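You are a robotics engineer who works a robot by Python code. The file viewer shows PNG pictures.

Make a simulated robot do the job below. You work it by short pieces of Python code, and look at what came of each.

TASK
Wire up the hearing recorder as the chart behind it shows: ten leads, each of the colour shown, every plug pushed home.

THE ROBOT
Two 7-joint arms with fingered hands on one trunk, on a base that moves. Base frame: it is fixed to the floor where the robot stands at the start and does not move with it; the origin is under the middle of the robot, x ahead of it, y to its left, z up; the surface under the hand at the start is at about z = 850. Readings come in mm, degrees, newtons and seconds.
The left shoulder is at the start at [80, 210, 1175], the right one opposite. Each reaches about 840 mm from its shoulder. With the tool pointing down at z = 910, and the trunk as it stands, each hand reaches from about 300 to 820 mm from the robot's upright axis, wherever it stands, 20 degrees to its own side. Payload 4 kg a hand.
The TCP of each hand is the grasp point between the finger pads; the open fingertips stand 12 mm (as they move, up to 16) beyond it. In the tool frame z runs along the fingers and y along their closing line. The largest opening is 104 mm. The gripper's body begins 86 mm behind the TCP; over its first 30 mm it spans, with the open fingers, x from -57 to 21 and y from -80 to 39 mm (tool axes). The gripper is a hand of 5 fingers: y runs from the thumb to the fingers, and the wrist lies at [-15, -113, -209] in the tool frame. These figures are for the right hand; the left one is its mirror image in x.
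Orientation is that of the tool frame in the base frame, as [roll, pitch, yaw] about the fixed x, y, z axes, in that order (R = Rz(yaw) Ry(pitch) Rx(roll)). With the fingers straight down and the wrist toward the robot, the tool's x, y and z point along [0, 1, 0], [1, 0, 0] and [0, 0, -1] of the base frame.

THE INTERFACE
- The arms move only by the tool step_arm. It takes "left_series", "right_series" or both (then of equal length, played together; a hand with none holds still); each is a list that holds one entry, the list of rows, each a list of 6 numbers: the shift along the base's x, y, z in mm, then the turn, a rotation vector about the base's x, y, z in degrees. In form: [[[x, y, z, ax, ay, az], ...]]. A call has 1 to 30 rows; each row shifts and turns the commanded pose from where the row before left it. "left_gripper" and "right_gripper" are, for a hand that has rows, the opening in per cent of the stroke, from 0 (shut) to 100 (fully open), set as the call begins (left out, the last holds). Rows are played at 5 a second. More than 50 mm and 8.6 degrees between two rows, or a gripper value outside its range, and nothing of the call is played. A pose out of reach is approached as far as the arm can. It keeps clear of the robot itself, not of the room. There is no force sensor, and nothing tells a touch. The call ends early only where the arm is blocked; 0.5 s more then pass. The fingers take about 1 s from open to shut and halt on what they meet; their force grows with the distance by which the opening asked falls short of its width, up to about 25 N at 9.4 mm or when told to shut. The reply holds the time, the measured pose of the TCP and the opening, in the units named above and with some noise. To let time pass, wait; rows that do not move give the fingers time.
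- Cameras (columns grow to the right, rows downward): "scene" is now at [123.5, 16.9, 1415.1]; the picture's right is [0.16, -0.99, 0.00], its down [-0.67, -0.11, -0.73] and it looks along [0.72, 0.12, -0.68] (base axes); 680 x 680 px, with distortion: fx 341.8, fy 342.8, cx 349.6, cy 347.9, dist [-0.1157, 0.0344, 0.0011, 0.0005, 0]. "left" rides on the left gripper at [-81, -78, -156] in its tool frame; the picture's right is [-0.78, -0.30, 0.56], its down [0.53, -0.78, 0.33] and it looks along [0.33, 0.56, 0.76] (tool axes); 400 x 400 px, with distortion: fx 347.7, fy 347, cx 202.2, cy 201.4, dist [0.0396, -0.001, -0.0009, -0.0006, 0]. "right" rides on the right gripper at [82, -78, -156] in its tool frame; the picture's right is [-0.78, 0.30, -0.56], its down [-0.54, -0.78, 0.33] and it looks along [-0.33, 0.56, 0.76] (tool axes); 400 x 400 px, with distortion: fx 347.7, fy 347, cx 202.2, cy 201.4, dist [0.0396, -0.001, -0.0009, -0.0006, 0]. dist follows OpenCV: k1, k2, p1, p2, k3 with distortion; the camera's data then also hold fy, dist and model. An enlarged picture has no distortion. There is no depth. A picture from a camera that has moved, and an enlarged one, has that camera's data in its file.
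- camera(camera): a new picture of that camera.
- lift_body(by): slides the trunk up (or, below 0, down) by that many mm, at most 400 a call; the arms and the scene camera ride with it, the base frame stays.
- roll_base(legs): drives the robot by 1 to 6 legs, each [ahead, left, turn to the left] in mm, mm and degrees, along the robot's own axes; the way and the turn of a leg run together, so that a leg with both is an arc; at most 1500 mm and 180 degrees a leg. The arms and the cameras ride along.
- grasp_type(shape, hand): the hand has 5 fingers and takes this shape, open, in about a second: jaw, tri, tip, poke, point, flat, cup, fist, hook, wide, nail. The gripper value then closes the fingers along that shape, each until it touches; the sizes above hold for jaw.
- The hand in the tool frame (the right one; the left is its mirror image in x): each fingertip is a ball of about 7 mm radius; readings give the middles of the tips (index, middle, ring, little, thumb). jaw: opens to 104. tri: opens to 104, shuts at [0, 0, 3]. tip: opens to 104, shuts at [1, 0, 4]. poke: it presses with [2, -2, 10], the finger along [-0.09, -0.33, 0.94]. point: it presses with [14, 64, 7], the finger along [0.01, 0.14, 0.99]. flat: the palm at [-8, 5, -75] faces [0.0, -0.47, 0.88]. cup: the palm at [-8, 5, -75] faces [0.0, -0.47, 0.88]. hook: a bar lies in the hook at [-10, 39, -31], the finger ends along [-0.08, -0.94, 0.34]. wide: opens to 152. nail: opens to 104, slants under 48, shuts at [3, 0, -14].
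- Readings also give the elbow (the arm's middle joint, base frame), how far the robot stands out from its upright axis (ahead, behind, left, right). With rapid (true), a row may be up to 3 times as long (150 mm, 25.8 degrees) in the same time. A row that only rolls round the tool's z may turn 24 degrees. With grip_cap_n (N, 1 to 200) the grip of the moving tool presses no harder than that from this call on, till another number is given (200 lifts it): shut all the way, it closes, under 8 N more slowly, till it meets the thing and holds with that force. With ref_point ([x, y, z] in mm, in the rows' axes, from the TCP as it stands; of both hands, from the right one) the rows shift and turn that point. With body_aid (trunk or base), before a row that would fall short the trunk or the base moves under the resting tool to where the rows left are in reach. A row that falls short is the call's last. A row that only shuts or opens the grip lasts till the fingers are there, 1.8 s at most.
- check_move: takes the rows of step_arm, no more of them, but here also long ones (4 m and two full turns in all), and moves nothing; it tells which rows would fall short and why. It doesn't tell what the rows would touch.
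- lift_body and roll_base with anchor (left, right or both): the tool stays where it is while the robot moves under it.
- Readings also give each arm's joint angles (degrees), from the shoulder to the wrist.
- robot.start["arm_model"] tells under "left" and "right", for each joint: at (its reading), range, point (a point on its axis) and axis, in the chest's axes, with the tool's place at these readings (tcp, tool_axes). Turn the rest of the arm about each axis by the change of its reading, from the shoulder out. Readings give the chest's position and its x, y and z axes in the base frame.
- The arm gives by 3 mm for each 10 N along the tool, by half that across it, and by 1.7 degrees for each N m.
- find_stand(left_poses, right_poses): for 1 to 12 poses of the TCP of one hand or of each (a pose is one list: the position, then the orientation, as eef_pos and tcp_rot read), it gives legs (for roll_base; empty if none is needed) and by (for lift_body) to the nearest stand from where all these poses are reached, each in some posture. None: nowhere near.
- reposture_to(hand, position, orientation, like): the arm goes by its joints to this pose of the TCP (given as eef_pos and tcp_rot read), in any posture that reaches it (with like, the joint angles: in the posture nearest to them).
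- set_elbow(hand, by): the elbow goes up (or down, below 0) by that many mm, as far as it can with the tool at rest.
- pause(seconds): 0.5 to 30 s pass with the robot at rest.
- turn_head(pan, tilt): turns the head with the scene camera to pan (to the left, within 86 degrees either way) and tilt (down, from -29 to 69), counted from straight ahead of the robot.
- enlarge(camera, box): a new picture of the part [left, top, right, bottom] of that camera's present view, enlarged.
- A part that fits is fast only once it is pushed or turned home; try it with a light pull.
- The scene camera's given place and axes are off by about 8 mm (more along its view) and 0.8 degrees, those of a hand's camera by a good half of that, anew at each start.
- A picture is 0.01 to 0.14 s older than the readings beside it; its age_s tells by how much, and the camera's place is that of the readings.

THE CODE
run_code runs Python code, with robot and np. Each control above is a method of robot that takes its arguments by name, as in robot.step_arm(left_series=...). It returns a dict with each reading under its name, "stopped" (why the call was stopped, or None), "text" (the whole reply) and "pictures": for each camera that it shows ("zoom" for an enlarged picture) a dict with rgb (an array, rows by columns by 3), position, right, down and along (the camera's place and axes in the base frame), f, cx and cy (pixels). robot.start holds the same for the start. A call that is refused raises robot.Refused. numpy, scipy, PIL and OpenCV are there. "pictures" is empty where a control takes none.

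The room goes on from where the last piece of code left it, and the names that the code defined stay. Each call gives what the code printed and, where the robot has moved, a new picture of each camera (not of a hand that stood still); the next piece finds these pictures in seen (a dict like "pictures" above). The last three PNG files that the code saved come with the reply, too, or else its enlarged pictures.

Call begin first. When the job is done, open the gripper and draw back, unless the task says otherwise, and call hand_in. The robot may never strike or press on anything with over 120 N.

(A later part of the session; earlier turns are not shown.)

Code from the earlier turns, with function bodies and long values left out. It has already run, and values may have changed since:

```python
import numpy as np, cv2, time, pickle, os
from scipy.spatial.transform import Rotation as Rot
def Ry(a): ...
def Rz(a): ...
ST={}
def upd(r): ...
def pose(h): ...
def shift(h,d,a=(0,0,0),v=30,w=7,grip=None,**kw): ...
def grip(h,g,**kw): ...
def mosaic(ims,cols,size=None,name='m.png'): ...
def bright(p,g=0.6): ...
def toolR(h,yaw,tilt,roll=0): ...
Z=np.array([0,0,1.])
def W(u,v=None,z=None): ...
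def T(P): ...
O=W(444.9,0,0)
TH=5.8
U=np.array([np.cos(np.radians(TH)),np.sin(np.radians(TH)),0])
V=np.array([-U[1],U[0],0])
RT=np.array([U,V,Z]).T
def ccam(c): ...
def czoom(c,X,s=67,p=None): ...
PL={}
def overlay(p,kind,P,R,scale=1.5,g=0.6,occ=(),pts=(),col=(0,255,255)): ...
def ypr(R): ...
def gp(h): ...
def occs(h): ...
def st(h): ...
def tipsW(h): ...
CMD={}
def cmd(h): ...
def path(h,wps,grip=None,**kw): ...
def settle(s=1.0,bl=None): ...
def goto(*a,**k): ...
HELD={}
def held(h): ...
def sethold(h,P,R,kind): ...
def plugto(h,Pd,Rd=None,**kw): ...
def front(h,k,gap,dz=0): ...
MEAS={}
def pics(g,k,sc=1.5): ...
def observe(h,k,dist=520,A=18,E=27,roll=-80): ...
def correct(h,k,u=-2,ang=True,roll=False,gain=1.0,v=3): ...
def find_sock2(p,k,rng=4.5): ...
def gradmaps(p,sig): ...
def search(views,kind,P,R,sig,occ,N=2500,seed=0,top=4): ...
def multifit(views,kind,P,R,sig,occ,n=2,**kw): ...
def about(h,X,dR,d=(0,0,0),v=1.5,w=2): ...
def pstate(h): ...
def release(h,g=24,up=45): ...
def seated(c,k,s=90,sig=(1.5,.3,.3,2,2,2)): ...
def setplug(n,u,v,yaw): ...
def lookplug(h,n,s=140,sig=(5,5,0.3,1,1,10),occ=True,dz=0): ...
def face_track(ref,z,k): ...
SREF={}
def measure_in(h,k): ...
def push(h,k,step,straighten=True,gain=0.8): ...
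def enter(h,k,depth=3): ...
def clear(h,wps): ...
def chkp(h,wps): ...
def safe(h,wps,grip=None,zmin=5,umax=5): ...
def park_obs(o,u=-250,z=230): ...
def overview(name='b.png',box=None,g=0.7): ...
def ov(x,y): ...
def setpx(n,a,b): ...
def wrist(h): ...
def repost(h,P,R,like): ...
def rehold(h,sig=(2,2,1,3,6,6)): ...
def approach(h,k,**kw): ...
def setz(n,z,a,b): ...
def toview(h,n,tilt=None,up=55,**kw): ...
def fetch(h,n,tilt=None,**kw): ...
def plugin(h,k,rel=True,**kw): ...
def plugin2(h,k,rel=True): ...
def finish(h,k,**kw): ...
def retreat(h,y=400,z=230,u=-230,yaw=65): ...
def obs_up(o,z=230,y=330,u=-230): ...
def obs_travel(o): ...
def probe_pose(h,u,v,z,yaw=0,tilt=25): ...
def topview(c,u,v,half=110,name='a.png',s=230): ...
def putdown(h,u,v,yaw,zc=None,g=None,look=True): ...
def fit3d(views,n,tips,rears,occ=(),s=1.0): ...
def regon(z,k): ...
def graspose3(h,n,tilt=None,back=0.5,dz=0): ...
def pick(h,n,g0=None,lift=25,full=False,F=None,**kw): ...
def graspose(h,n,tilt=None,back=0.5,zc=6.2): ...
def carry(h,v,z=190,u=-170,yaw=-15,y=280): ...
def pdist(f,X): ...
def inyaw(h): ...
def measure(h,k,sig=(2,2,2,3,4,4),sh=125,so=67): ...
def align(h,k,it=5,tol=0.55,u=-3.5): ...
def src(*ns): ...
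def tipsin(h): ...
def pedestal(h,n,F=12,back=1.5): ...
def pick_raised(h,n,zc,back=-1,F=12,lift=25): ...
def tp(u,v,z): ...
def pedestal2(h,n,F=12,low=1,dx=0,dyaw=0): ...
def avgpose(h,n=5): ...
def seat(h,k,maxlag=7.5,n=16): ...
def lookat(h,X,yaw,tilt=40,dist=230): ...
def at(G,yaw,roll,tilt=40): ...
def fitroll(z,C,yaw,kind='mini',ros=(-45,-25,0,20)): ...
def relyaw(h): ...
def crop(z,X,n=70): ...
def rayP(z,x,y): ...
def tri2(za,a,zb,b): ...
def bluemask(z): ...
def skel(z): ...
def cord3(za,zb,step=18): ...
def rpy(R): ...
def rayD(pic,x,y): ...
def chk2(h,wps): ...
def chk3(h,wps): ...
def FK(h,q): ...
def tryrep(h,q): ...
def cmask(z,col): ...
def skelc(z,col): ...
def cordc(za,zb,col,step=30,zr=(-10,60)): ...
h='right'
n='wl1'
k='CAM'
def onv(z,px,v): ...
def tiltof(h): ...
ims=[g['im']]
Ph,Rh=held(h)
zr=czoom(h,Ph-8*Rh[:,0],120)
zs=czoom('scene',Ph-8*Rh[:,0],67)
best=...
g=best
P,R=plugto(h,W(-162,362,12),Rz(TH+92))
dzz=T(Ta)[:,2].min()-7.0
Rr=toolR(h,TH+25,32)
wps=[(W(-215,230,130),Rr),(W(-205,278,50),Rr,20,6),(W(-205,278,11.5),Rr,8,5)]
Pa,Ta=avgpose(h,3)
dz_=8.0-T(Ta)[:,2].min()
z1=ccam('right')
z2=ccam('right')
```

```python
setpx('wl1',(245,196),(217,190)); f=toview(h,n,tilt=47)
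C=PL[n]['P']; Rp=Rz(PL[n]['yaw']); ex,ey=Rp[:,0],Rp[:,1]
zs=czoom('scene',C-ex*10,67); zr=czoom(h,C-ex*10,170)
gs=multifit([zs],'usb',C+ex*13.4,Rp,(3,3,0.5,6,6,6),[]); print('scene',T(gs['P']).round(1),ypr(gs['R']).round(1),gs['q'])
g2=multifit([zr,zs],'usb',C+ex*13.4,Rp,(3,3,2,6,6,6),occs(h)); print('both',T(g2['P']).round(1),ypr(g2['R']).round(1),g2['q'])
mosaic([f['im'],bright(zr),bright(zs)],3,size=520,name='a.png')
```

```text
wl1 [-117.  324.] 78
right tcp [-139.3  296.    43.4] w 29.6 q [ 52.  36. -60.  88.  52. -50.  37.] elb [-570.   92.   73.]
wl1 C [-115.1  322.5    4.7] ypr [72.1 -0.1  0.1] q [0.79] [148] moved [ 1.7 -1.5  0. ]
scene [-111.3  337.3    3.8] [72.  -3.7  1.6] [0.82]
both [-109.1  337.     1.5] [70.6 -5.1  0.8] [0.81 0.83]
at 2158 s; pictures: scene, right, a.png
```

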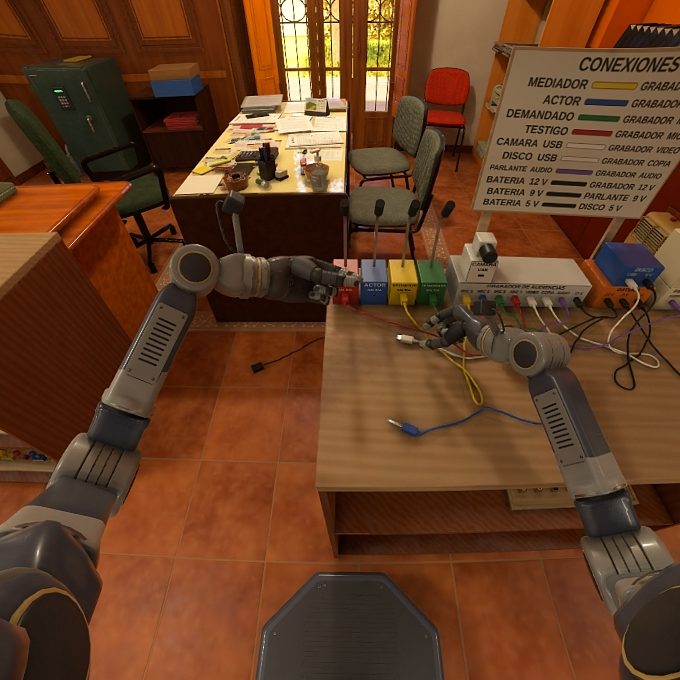

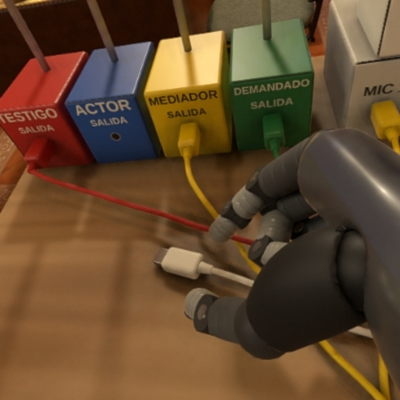

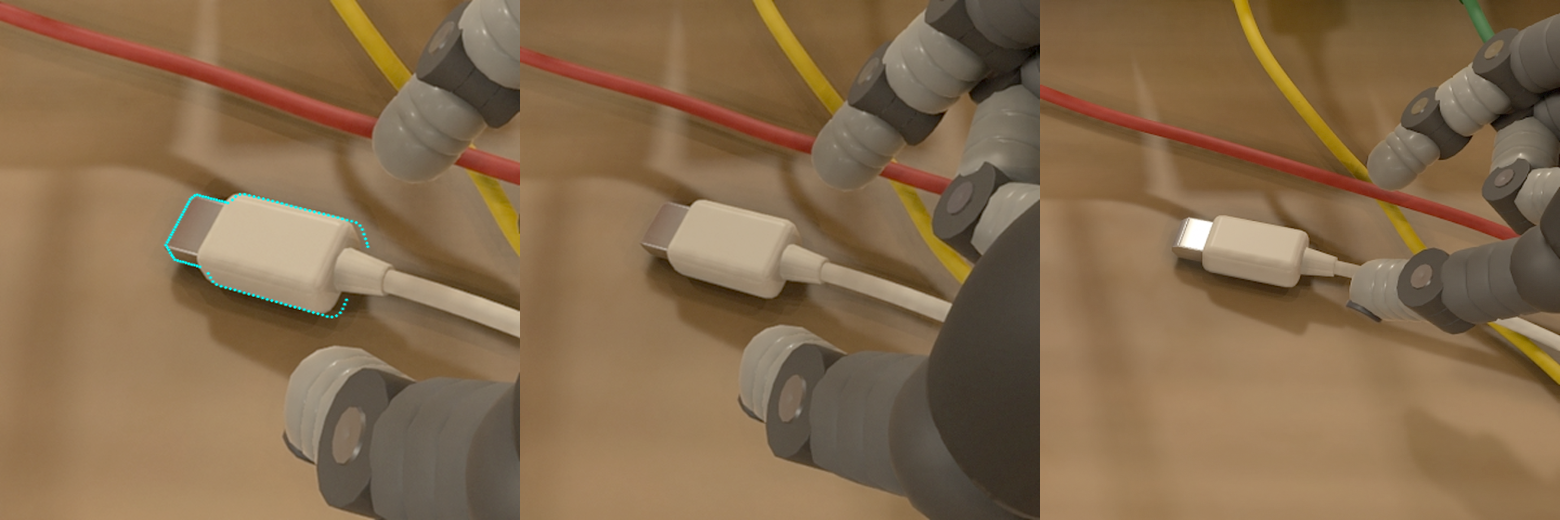

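```python
res=[]
for p_ in (0,-5,-9,-13,-17):
    R0=Rz(TH+73)@Ry(-p_); P0=W(-111,336.5,4.7)
    a=multifit([zr],'usb',P0,R0,(3,3,0.2,2,0.5,5),occs(h)); b=multifit([zs],'usb',P0,R0,(3,3,0.2,2,0.5,5),[]); res.append((a,b))
    print(p_,ypr(a['R']).round(1),T(a['P']).round(1),a['q'],'|',ypr(b['R']).round(1),T(b['P']).round(1),b['q'])
a,b=max(res,key=lambda r:r[0]['q'][0]+r[1]['q'][0])
zr2=czoom(h,C,260); zs2=czoom('scene',C,100); c=cordc(zr2,zs2,'red',step=25,zr=(0,40)); print([(((W(*x)-C)@Rp)+[0,0,4.7]).round().tolist() for x in c])
mosaic([overlay(zr,'usb',a['P'],a['R'],1.4,occ=occs(h)),overlay(zs,'usb',b['P'],b['R'],0.8)],2,size=560,name='a.png')
```

```text
0 [72.  -0.  -0.1] [-110.4  336.8    4.7] [0.7] | [75.3  0.   1.2] [-112.   337.5    4.7] [0.83]
-5 [69.8 -5.1  0.2] [-110.8  335.7    4.7] [0.84] | [70.8 -5.   1.3] [-112.   337.5    4.6] [0.84]
-9 [68.  -8.9 -0.5] [-110.8  335.9    4.8] [0.91] | [67.1 -9.   0.7] [-112.   337.3    4.6] [0.89]
-13 [ 66.2 -12.9  -1.6] [-110.6  336.4    4.7] [0.82] | [ 63.4 -12.9  -0.2] [-112.   337.2    4.6] [0.85]
-17 [ 64.5 -16.8  -2.7] [-110.3  336.9    4.5] [0.66] | [ 59.8 -16.7  -1.7] [-112.1  337.     4.6] [0.83]
[[114.0, -32.0, 21.0], [99.0, -32.0, 19.0], [85.0, -32.0, 16.0], [71.0, -32.0, 13.0], [58.0, -32.0, 11.0], [42.0, -31.0, 11.0], [28.0, -30.0, 12.0], [13.0, -27.0, 14.0], [-1.0, -24.0, 16.0], [-30.0, -23.0, 14.0]]
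at 2158 s; pictures: a.png
```

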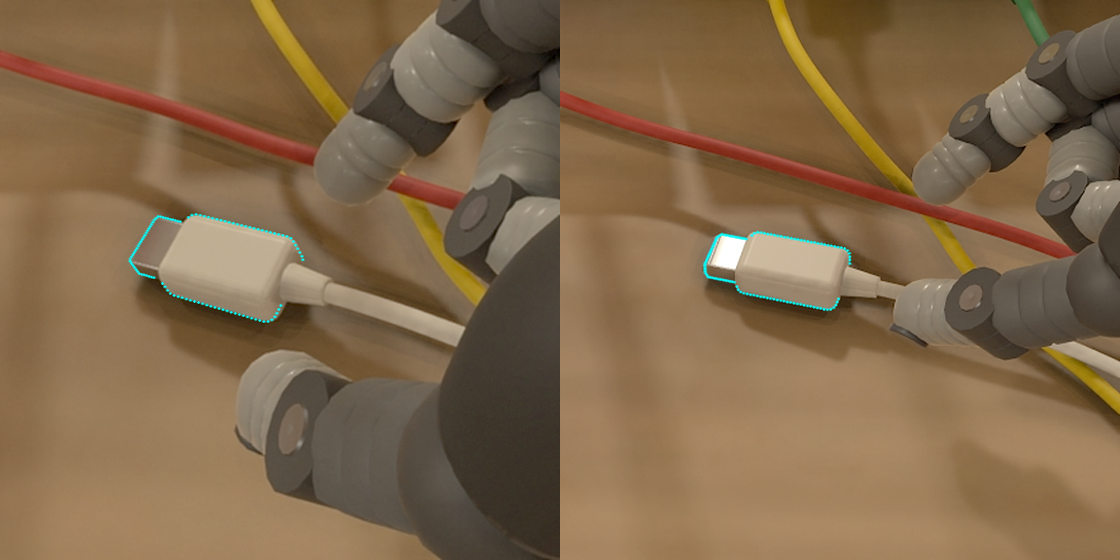

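```python
a,b=res[2]; f=a; yaw=ypr(a['R'])[0]; Rp=Rz(TH+yaw); ex,ey=Rp[:,0],Rp[:,1]; F0=a['P'].copy(); SOFF=a['P']-b['P']
G=F0-ex*16.5; G[2]=O[2]+6.2; Rg=toolR(h,TH+yaw,38,0.5); Pg=G-Rg@gp(h)
grip(h,0,grip_cap_n=5); settle(0.5)
wps=[(Pg+ex*22+Z*38,Rg,10,4),(Pg+ex*32+Z*18,Rg,4,4),(Pg+ex*42+Z*3,Rg,3,4)]
print(clear(h,wps)); path(h,wps); settle(0.6)
grip(h,28,grip_cap_n=200); settle(0.6); path(h,[(Pg+Z*2.5,Rg,4,4)]); settle(0.7,h)
zr=czoom(h,F0-ex*10,130); g=multifit([zr],'usb',F0,a['R'],(3,3,0.2,2,1.5,3),occs(h)); Pa,Ta=avgpose(h,4); t=(Ta-g['P'])@g['R']; print(t.round(1).tolist(),g['q'],ypr(g['R']).round(1),T(Ta)[:,2].round(1))
mosaic([overlay(zr,'usb',g['P'],g['R'],1.3,occ=occs(h)),bright(czoom('scene',F0-ex*10,67))],2,size=520,name='a.png')
```

```text
(10, -68)
[[-17.6, -20.2, 1.0], [-17.8, 21.8, 1.9]] [0.91] [68.2 -9.2 -0.5] [8.3 8.8]
at 2173 s; pictures: scene, right, a.png
```

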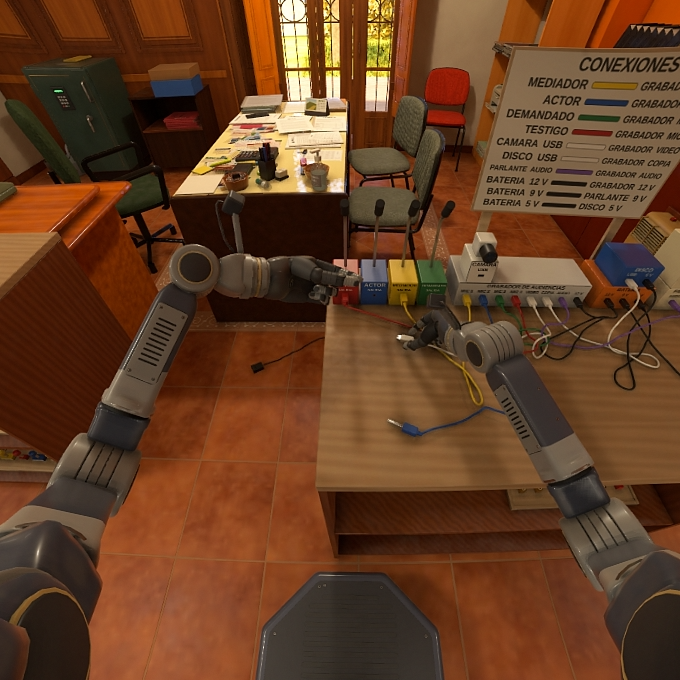

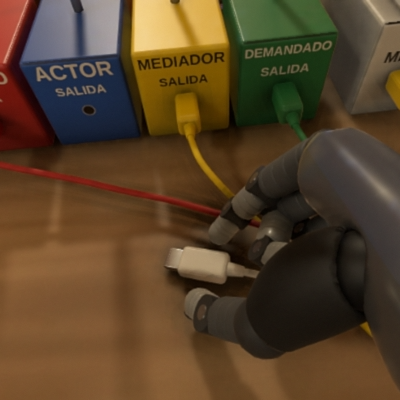

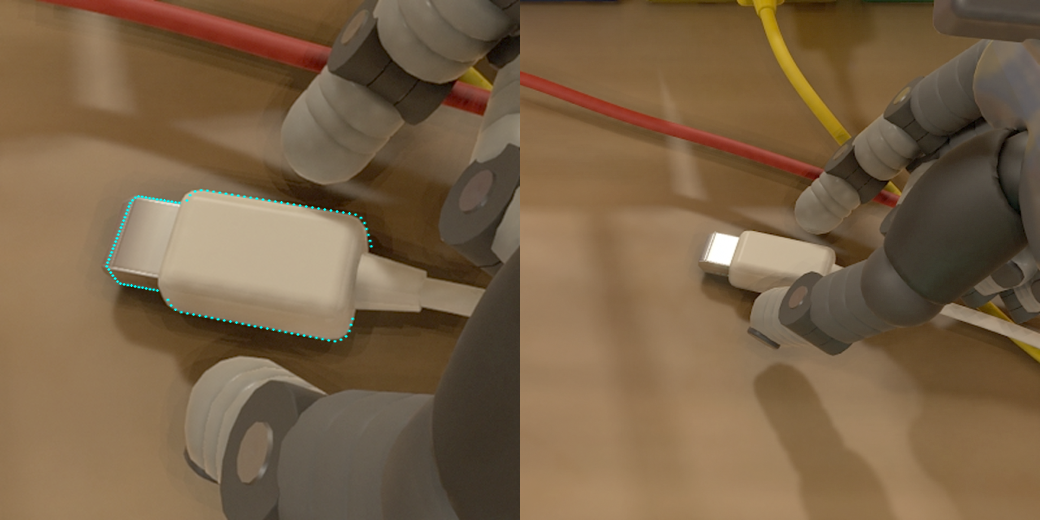

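```python
shift(h,-ey*0.7+ex*1.0,v=1); l0=None
for i in range(5):
    shift(h,-Z*1.3,v=1.3); settle(0.5); Pa,Ta=avgpose(h,5); lag=(Pa-cmd(h)[0])[2]
    print(((Ta-g['P'])@g['R']).round(1).tolist(),T(Ta)[:,2].round(1),'lag',round(lag,1))
    if lag>1.9 or T(Ta)[:,2].mean()<5.6: break
s0=czoom('scene',F0-ex*10,67)
grip(h,0,grip_cap_n=9); settle(0.8); Pa,Ta=avgpose(h,3); print('closed',((Ta-g['P'])@g['R']).round(1).tolist(),ST['right_gripper_width'])
def two(h,sig=(2,2,1.5,4,6,6)):
    Ph,Rh=held(h); nm=HELD[h].get('name'); zr=czoom(h,Ph-8*Rh[:,0],120); zs=czoom('scene',Ph-8*Rh[:,0],67); zs=dict(zs); zs['position']=zs['position']+SOFF
    g=multifit([zr,zs],'usb',Ph,Rh,sig,occs(h)); d=Rot.from_matrix(Rh.T@g['R']).as_rotvec(degrees=True)
    if min(g['q'])>0.5: sethold(h,g['P'],g['R'],'usb'); HELD[h]['name']=nm
    print('two q',g['q'],'turned',d.round(1),'ypr',ypr(g['R']).round(1),'tips',tipsin(h).tolist(),'w',ST[h+'_gripper_width'])
    g['ims']=[overlay(zr,'usb',g['P'],g['R'],1.2,occ=occs(h)),overlay(zs,'usb',g['P'],g['R'],0.7,occ=occs(h))]; return g
sethold(h,g['P'],g['R'],'usb'); HELD[h]['name']=n; g=two(h)
shift(h,Z*12-U*5,v=4); settle(0.6,h); g=two(h)
mosaic([bright(s0)]+g['ims'],3,size=520,name='a.png')
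```

```text
[[-18.2, -21.5, -0.5], [-18.4, 20.5, 0.3]] [6.9 7.4] lag 0.1
[[-18.2, -22.5, -1.7], [-18.4, 19.4, -0.8]] [5.8 6.3] lag 0.3
[[-16.9, -23.0, -2.6], [-17.6, 19.8, -1.0]] [4.7 6. ] lag 0.5
closed [[-16.2, -14.3, -2.6], [-18.4, 13.1, -1.6]] 6.7
two q [0.82 0.56] turned [ 3.  -6.5  1.9] ypr [70.1 -2.6  2.7] tips [[-17.3, -15.8, -0.3], [-19.2, 11.9, -0.7]] w 6.7
two q [0.8  0.72] turned [ 0.2  4.7 -0.2] ypr [70.  -7.3  2.8] tips [[-15.8, -14.8, 1.1], [-17.3, 13.1, -0.3]] w 7.0
at 2190 s; pictures: scene, right, a.png
```

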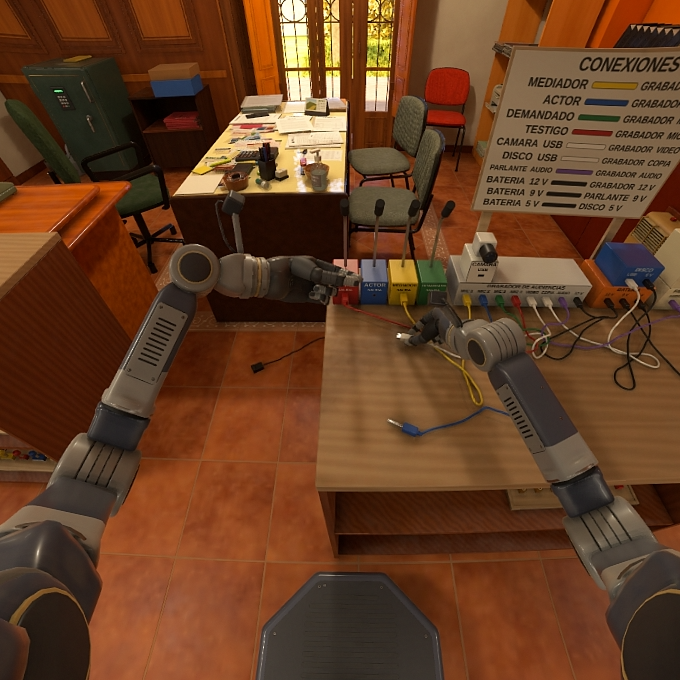

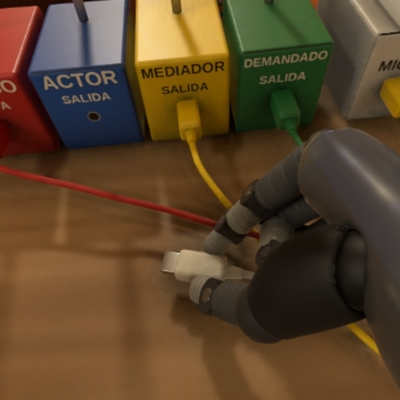

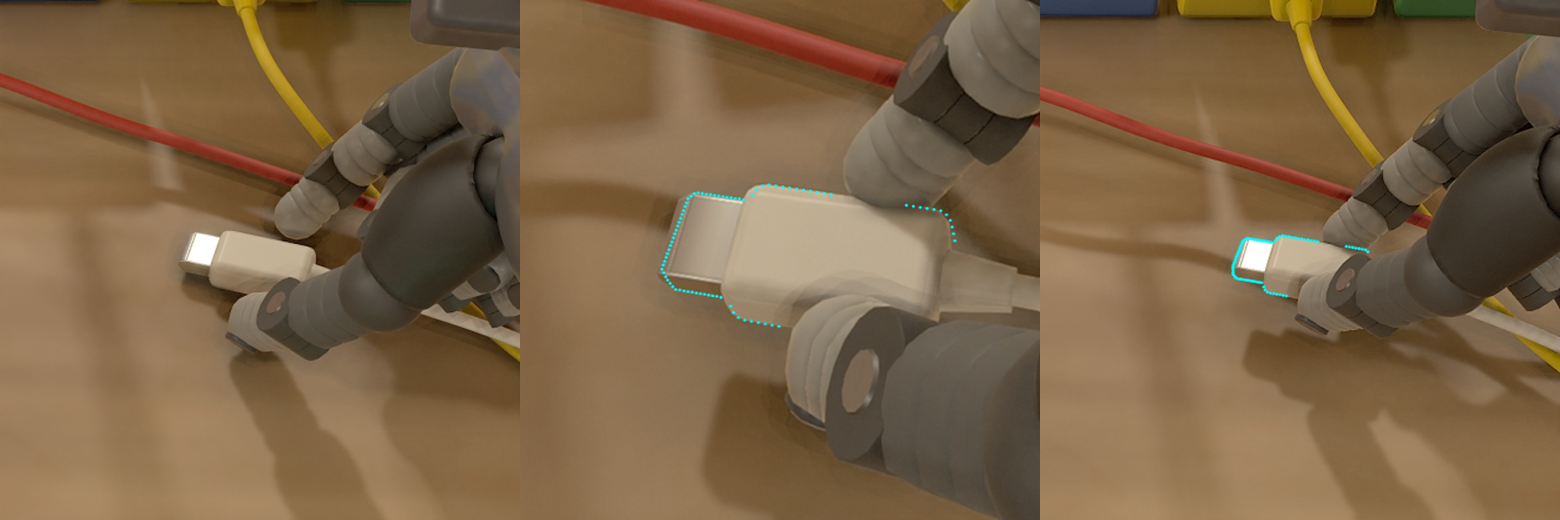

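```python
print(ST['right_fingertips'][0],ST['right_fingertips'][4])
grip(h,0,grip_cap_n=16); settle(1.5,h); print(ST['right_fingertips'][0],ST['right_fingertips'][4]); g=two(h); ims=g['ims']
if min(g['q'])>0.5 and abs(ypr(g['R'])[2])<8:
    r=upd(robot.set_elbow(hand='right',by=35)); CMD.clear(); settle(0.5)
    P,R=plugto(h,W(-140,378,32),Rz(TH+84)@Ry(0)); safe(h,[(P,R,4,3)]); settle(1.0,h); g=two(h); ims+=g['ims']; print(ST['right_fingertips'][0],ST['right_fingertips'][4]); st(h)
mosaic(ims,4,size=400,name='a.png')
```

```text
[1.4, 13.0, 4.9] [-0.7, -14.9, 3.4]
[1.2, 11.9, 3.8] [-0.1, -15.2, 3.1]
two q [0.8  0.71] turned [-0.4 -0.5 -0.6] ypr [69.4 -6.8  2.3] tips [[-16.5, -13.7, 1.7], [-17.2, 13.4, 0.6]] w 6.9
two q [0.84 0.82] turned [ 0.5 -2.1  3.6] ypr [87.4  1.8  0.3] tips [[-19.6, -15.7, -0.8], [-16.8, 12.7, -1.6]] w 4.6
[-0.7, 13.6, 4.1] [-0.4, -14.9, 4.1]
right tcp [-140.4  356.4   32.8] w 4.6 q [ 49.  48. -78.  86.  54. -40.  50.] elb [-531.   57.  124.]
at 2197 s; pictures: scene, right, a.png
```

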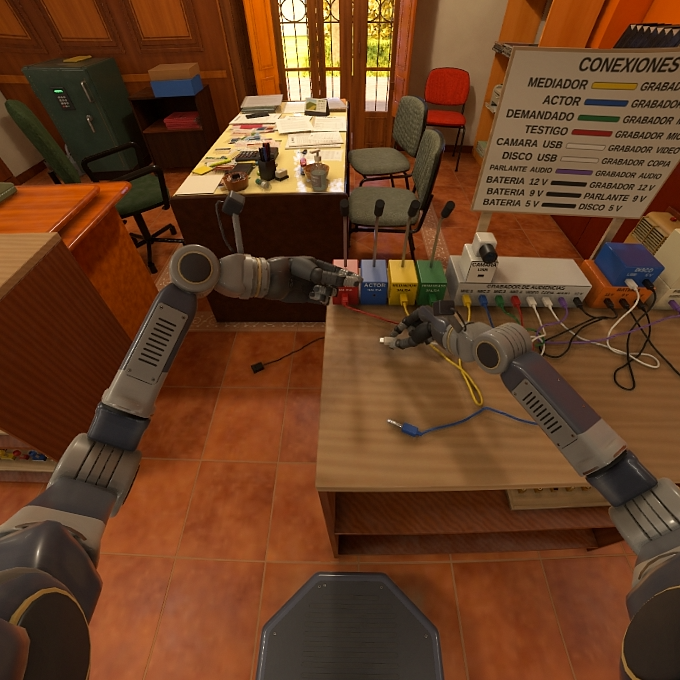

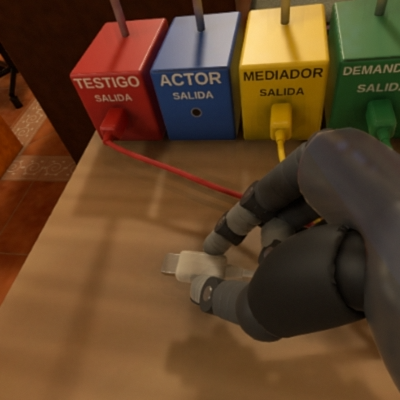

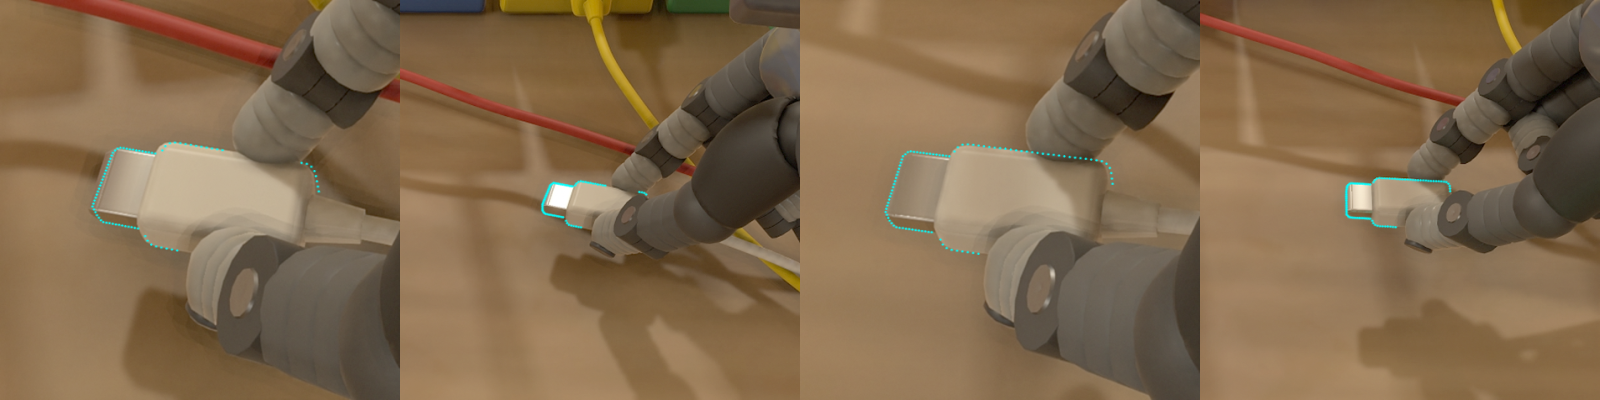

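```python
ims=[]
for (u_,v_,z_,y_,p_) in [(-125,335,52,72,5),(-95,280,66,48,10),(-62,205,80,20,14),(-34,150,94,4,14),(-26,128,100,2,14),(-28,156,90,2,8)]:
    P,R=plugto(h,W(u_,v_,z_),Rz(TH+y_)@Ry(-p_)); safe(h,[(P,R,7,4)],umax=10); settle(0.6,h)
    zr=czoom(h,held(h)[0]-6*held(h)[1][:,0],120); Ph,Rh=held(h); g=multifit([zr],'usb',Ph,Rh,(1.5,1.5,0.7,3,6,2),occs(h))
    print(g['q'],'ypr',ypr(g['R']).round(1),((tipsW(h)[[0,4]]-g['P'])@g['R']).round(1).tolist(),ST['right_fingertips'][0],ST['right_fingertips'][4]); ims.append(overlay(zr,'usb',g['P'],g['R'],1,occ=occs(h)))
    if g['q'][0]<0.55: break
st(h); print(tiltof(h)); ims+= [bright(czoom('left',W(-90,170,50),140)),bright(czoom('left',held(h)[0],67))]; mosaic(ims,4,size=400,name='a.png')
```

```text
[0.9] ypr [71.8  5.5  0.3] [[-20.3, -15.3, -0.5], [-17.7, 13.1, -1.5]] [-0.7, 13.6, 4.1] [-0.4, -14.9, 4.1]
[0.89] ypr [47.4 10.4  0.8] [[-20.5, -16.6, -0.3], [-18.3, 10.9, -0.8]] [-0.7, 13.6, 4.1] [-0.1, -14.0, 3.6]
[0.86] ypr [18.8 17.3  0.7] [[-18.3, -15.7, 0.3], [-16.3, 12.7, -0.6]] [0.3, 12.4, 4.5] [0.7, -16.1, 4.2]
[0.86] ypr [ 2.6 20.7  0.5] [[-18.7, -15.4, 0.4], [-16.8, 13.1, -0.6]] [0.3, 12.4, 4.5] [0.7, -16.1, 4.2]
[0.89] ypr [ 1.5 17.7  0.7] [[-17.8, -14.9, 0.2], [-19.2, 12.1, -2.0]] [1.0, 11.8, 4.9] [-2.3, -15.1, 3.5]
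[0.81] ypr [ 1.1 12.7  0.6] [[-18.4, -17.9, 0.0], [-18.6, 9.5, 0.1]] [0.7, 12.9, 5.4] [0.0, -14.4, 2.9]
right tcp [-50.  152.3  89.9] w 4.7 q [ 20.  47. -46.  73. -24. -84. 131.] elb [-468.  149.  110.]
50.9
at 2213 s; pictures: scene, right, a.png
```

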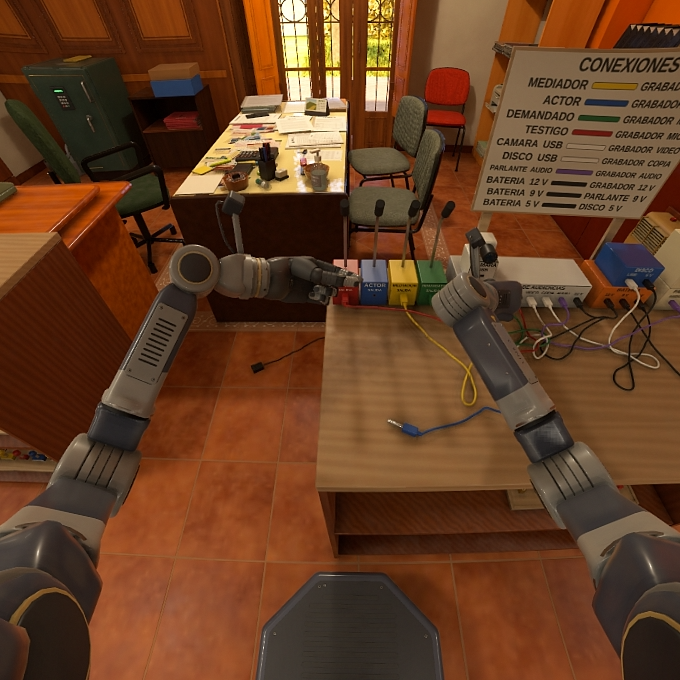

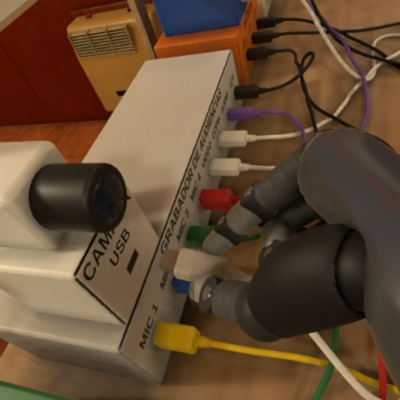

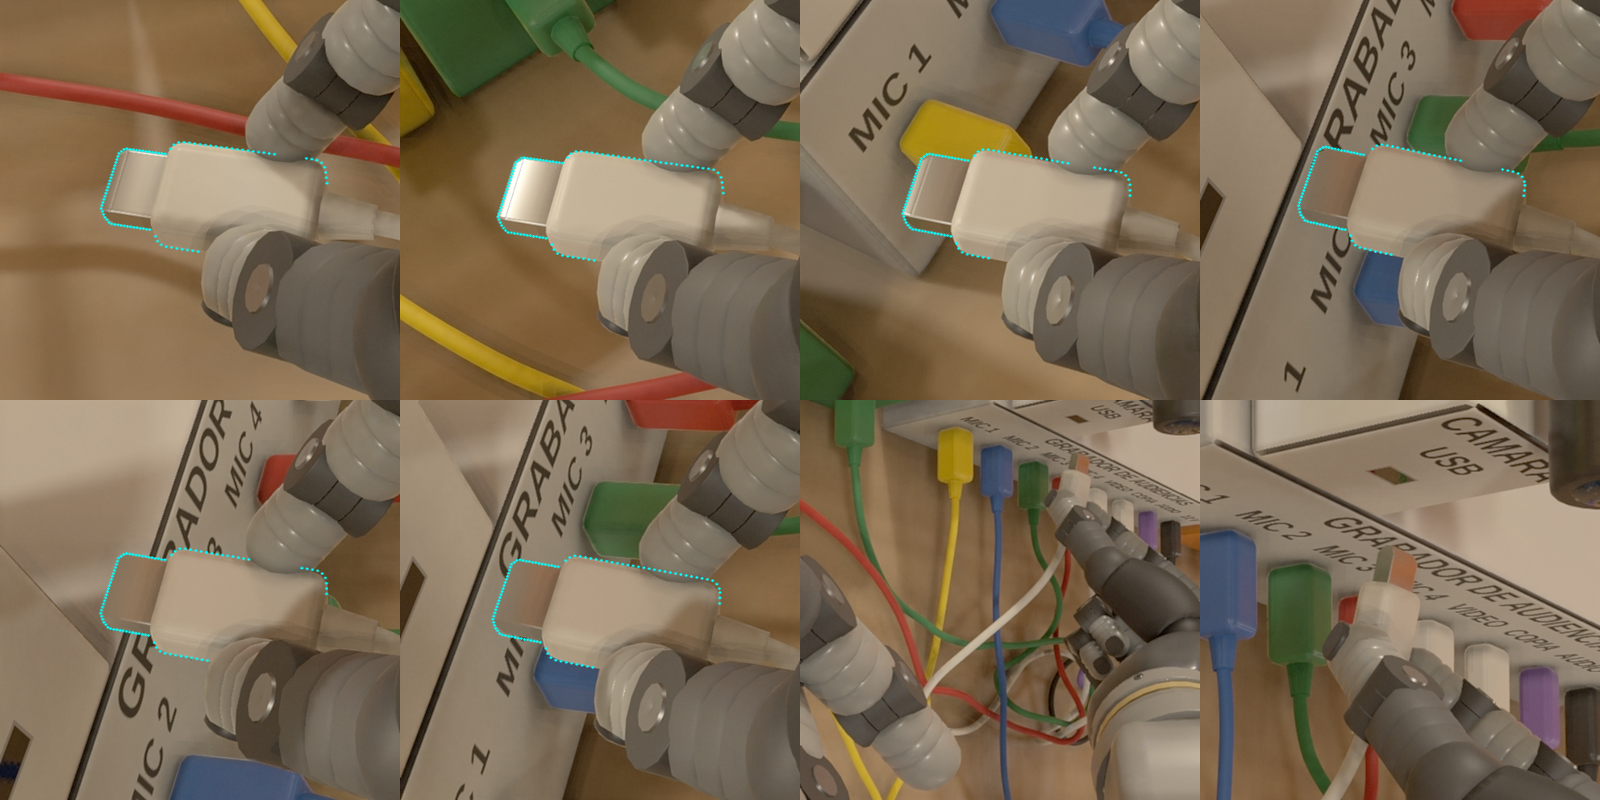

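```python
Ph,Rh=held(h); g=multifit([czoom(h,Ph-6*Rh[:,0],120)],'usb',Ph,Rh,(1.5,1.5,0.7,3,6,2),occs(h)); sethold(h,g['P'],g['R'],'usb'); HELD[h]['name']=n
r=upd(robot.set_elbow(hand='right',by=30)); CMD.clear(); settle(0.5)
P,R=plugto(h,front(h,k,14,-1)); P2,_=plugto(h,front(h,k,8)); safe(h,[(P,R,4,2.5),(P2,R,3,3)],umax=12); settle(0.9,h); st(h)
g=measure(h,k,sig=(2.5,2.5,2.5,3,6,3)); print(tipsin(h).tolist(),'tilt',tiltof(h))
ims=pics(MEAS[h],k,1.3); ims.append(bright(czoom('left',W(-90,170,50),140))); mosaic(ims,3,size=520,name='a.png')
```

```text
right tcp [-38.3 152.1  95.1] w 4.1 q [ 20.  62. -57.  61.  -5. -92. 128.] elb [-424.  134.  173.]
tip [-6.76 -5.39 -0.67] ypr [-2.4  1.5  0.3] q [0.85 0.74] | side 0.97 hold 0.93 [-1.8  1.3] 
[[-20.4, -13.1, 1.7], [-20.6, 11.7, 0.5]] tilt 38.0
at 2218 s; pictures: scene, right, a.png
```

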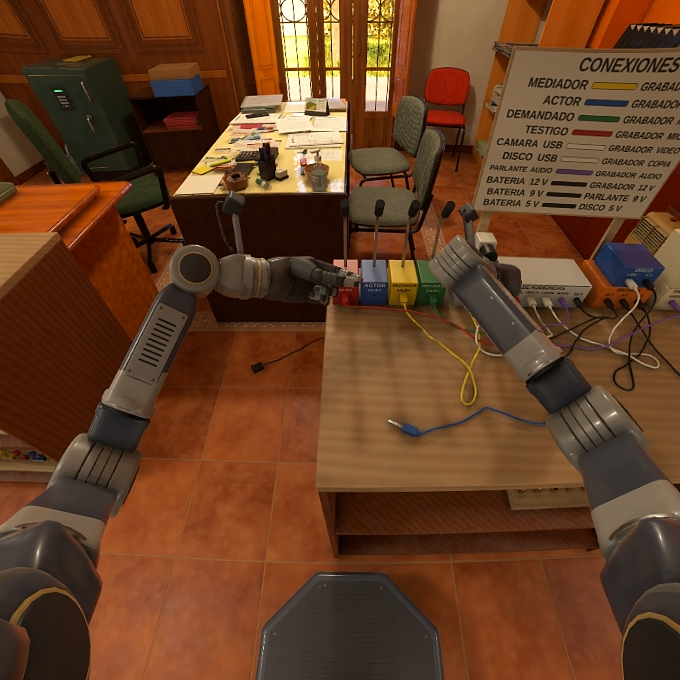

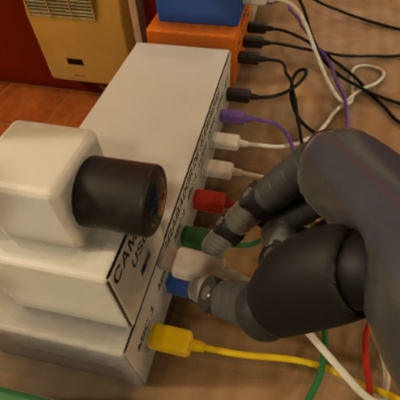

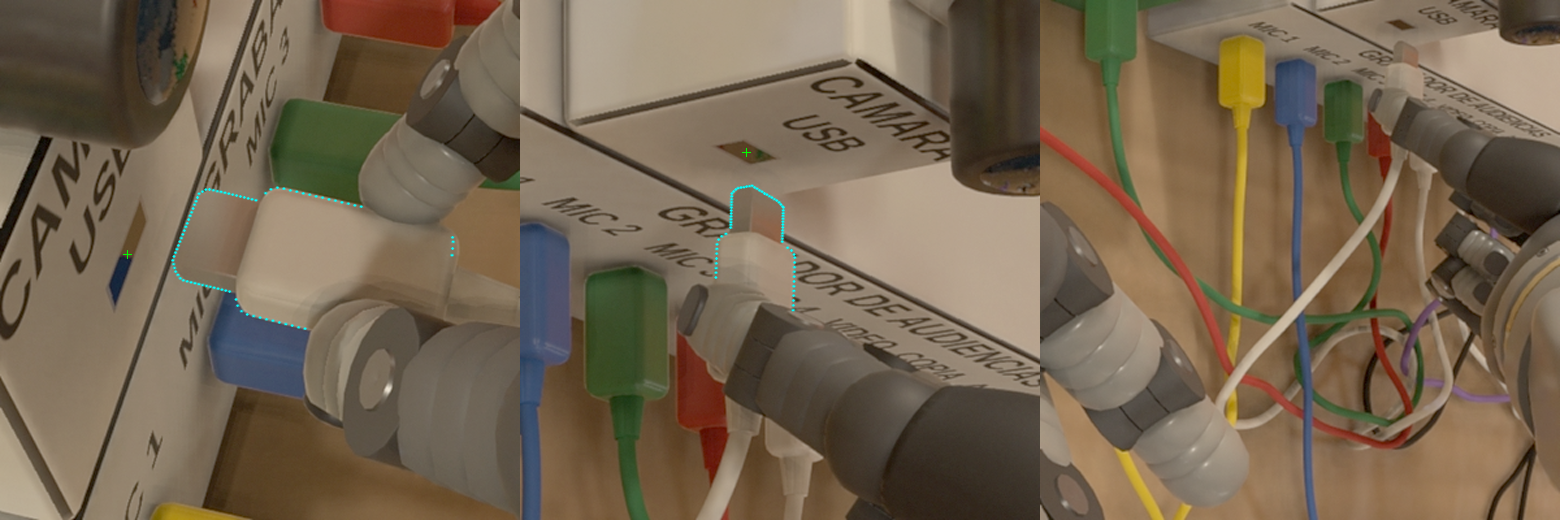

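```python
ok=align(h,k); print(ok,tipsin(h).tolist(),'tilt',tiltof(h)); mosaic(pics(MEAS[h],k,1.4),2,size=560,name='a.png')
```

```text
tip [-6.69 -5.48 -0.75] ypr [-2.   1.7  0.1] q [0.88 0.74] | side 0.97 hold 0.93 [-1.8  1.4] 
tip [-3.02 -0.18  0.08] ypr [-1.3  2.4 -0.2] q [0.78 0.83] | side 0.96 hold 0.93 [-1.8  2.3] 
True [[-20.4, -13.1, 3.1], [-20.1, 11.7, 2.1]] tilt 38.0
at 2220 s; pictures: scene, right, a.png
```

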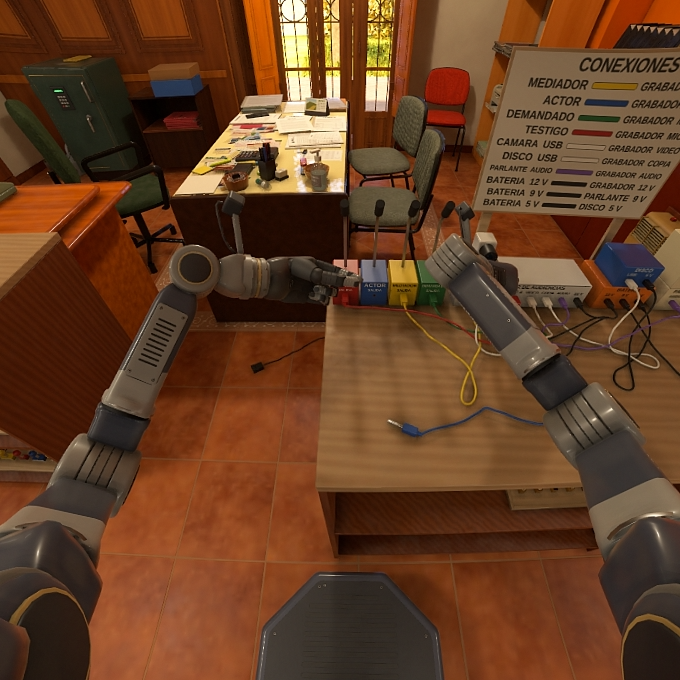

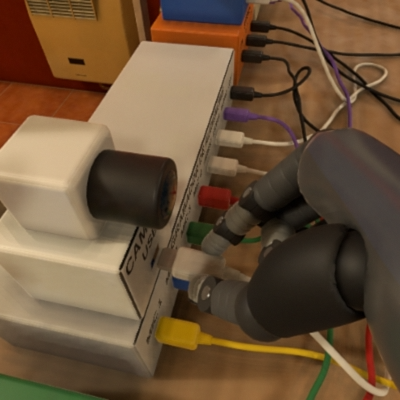

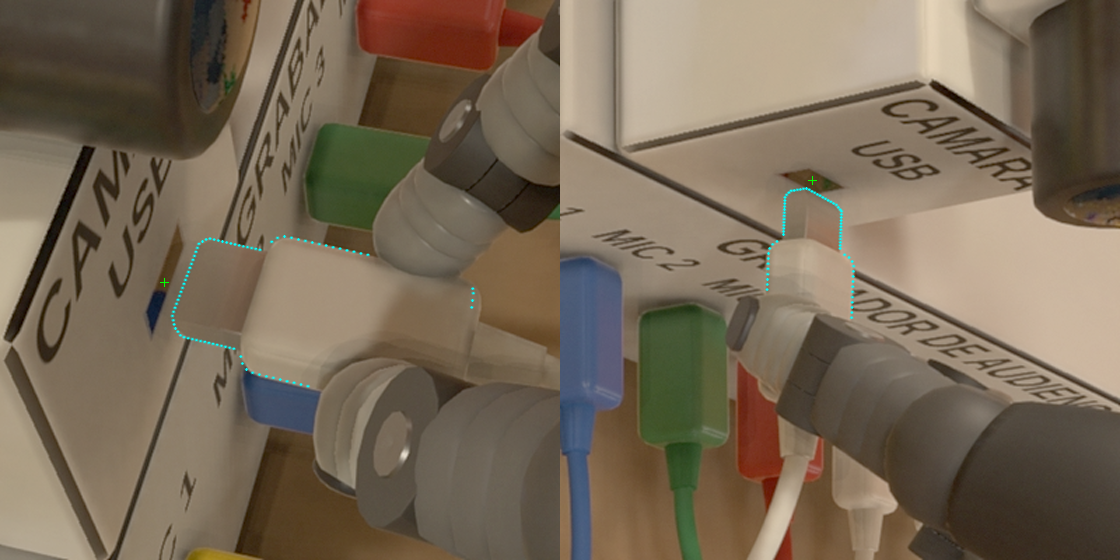

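```python
correct(h,k,-3,ang=True,roll=True,gain=0.8); settle(0.9); g=measure(h,k,sig=(2,2,2,3,4,3))
if g['ok'] and np.hypot(*g['tip'][1:])<1.1:
    SREF[k]=g['views'][1]; g=enter(h,k)
print(tipsin(h).tolist(),tiltof(h)); mosaic(pics(MEAS[h],k,1.4),2,size=560,name='a.png')
```

```text
tip [-3.36 -0.62  0.73] ypr [0.  1.8 0.4] q [0.85 0.75] | side 0.97 hold 0.94 [-0.3  2.4] 
 gap 7.89 off [-0.3 -2.2] ypr [-0.6 -2.6  1.7] q [0.91 0.65] trk 0.98 lag [-0.2  1.3  2.1] thx -3.1 
[[-15.7, -15.2, 4.9], [-20.8, 9.1, 1.4]] 35.7
at 2224 s; pictures: scene, right, a.png
```

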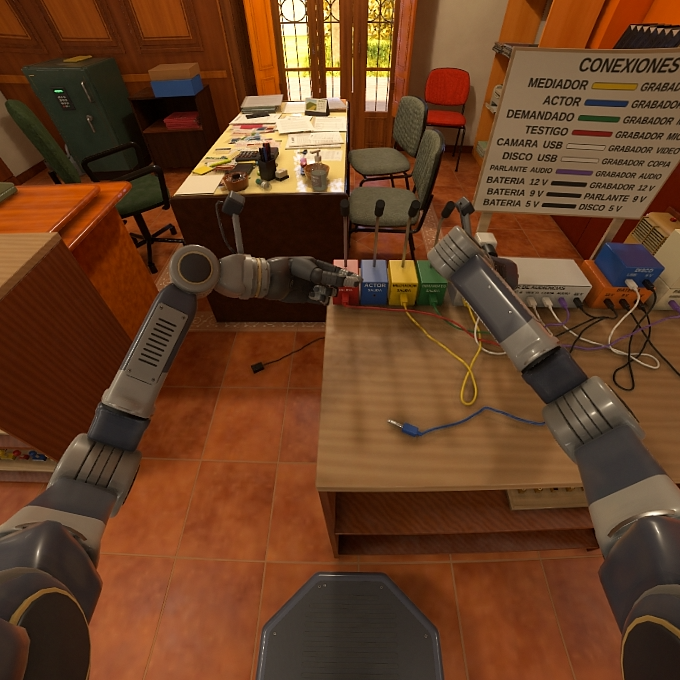

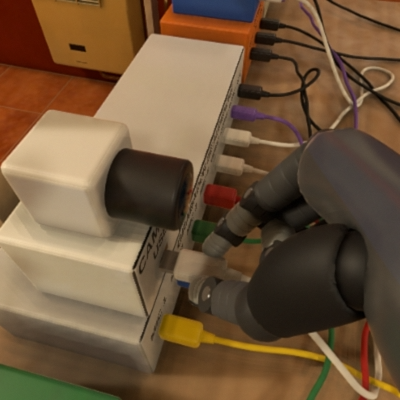

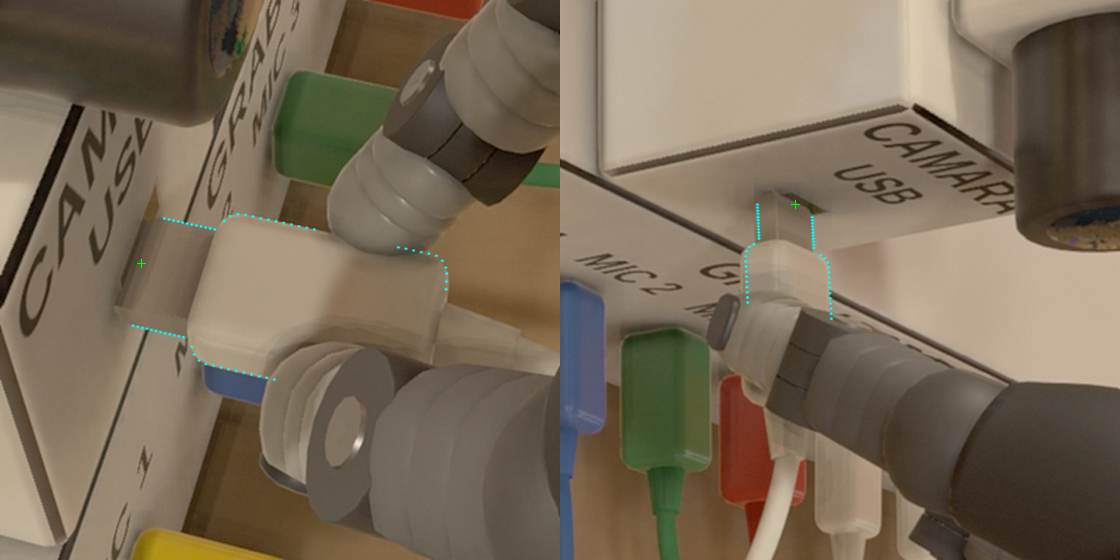

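```python
shift(h,-U*6.5+Z*1.0,v=2); settle(0.9); g=measure(h,k,sig=(2.5,2.5,2.5,4,6,4)); print(tipsin(h).tolist(),tiltof(h),ST['right_fingertips'][0],ST['right_fingertips'][4],'lag',((pose(h)[0]-cmd(h)[0])@RT).round(1)); mosaic(pics(MEAS[h],k,1.4),2,size=560,name='a.png')
```

```text
tip [-4.39 -2.48 -0.23] ypr [-6.7 -0.2  0.4] q [0.91 0.83] | side 0.97 hold 0.90 [-0.1  1.7] 
[[-15.6, -12.9, 2.0], [-18.4, 14.5, 2.3]] 35.6 [0.7, 12.3, 5.7] [1.1, -15.2, 3.8] lag [ 1.2  0.5 -0.9]
at 2226 s; pictures: scene, right, a.png
```

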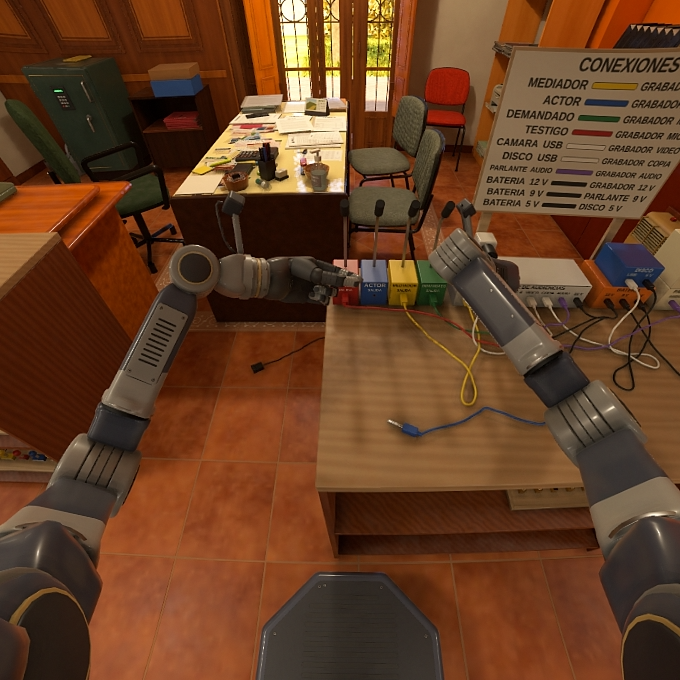

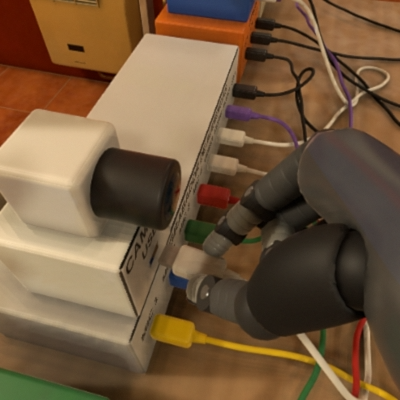

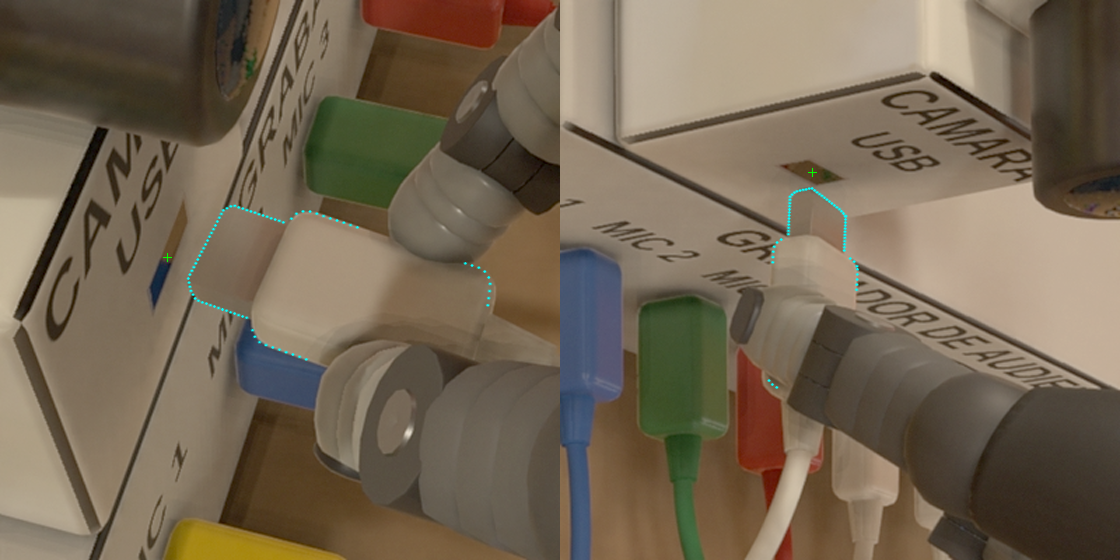

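```python
correct(h,k,-4,ang=True,roll=True,gain=1.0); settle(0.9); g=measure(h,k,sig=(2,2,2,3,4,3))
for i in range(5):
    if not g['ok']: break
    SREF[k]=g['views'][1]; y,p,r_=ypr(g['R']); big=max(abs(y),abs(p),abs(r_))>2.6
    if not big and abs(g['tip'][1])<0.6 and abs(g['tip'][2])<0.45 and g['tip'][0]>-2.4: print('ready'); break
    correct(h,k,-3 if big else -1.6,ang=big,roll=True,gain=0.7,v=1.5); settle(0.9); g=measure(h,k,sig=(1.5,1.5,1.5,3,4,3))
print(tipsin(h).tolist(),tiltof(h),'lag',((pose(h)[0]-cmd(h)[0])@RT).round(1)); mosaic(pics(MEAS[h],k,1.4),2,size=560,name='a.png')
```

```text
tip [-5.47  2.67  0.5 ] ypr [ 4.7 -1.  -1.8] q [0.82 0.82] | side 0.97 hold 0.93 [-0.5  2.2] 
tip [-3.23  0.87 -0.07] ypr [ 0.6  0.9 -0.9] q [0.87 0.73] | side 0.96 hold 0.93 [-0.7  2.5] 
tip [-1.13 -0.07 -0.08] ypr [ 1.   0.7 -0.8] q [0.83 0.83] | side 0.81 hold 0.92 [-0.7  2.2] 
ready
[[-16.7, -14.5, 1.1], [-18.4, 12.8, 1.4]] 36.5 lag [ 0.8 -0.4 -1. ]
at 2232 s; pictures: scene, right, a.png
```

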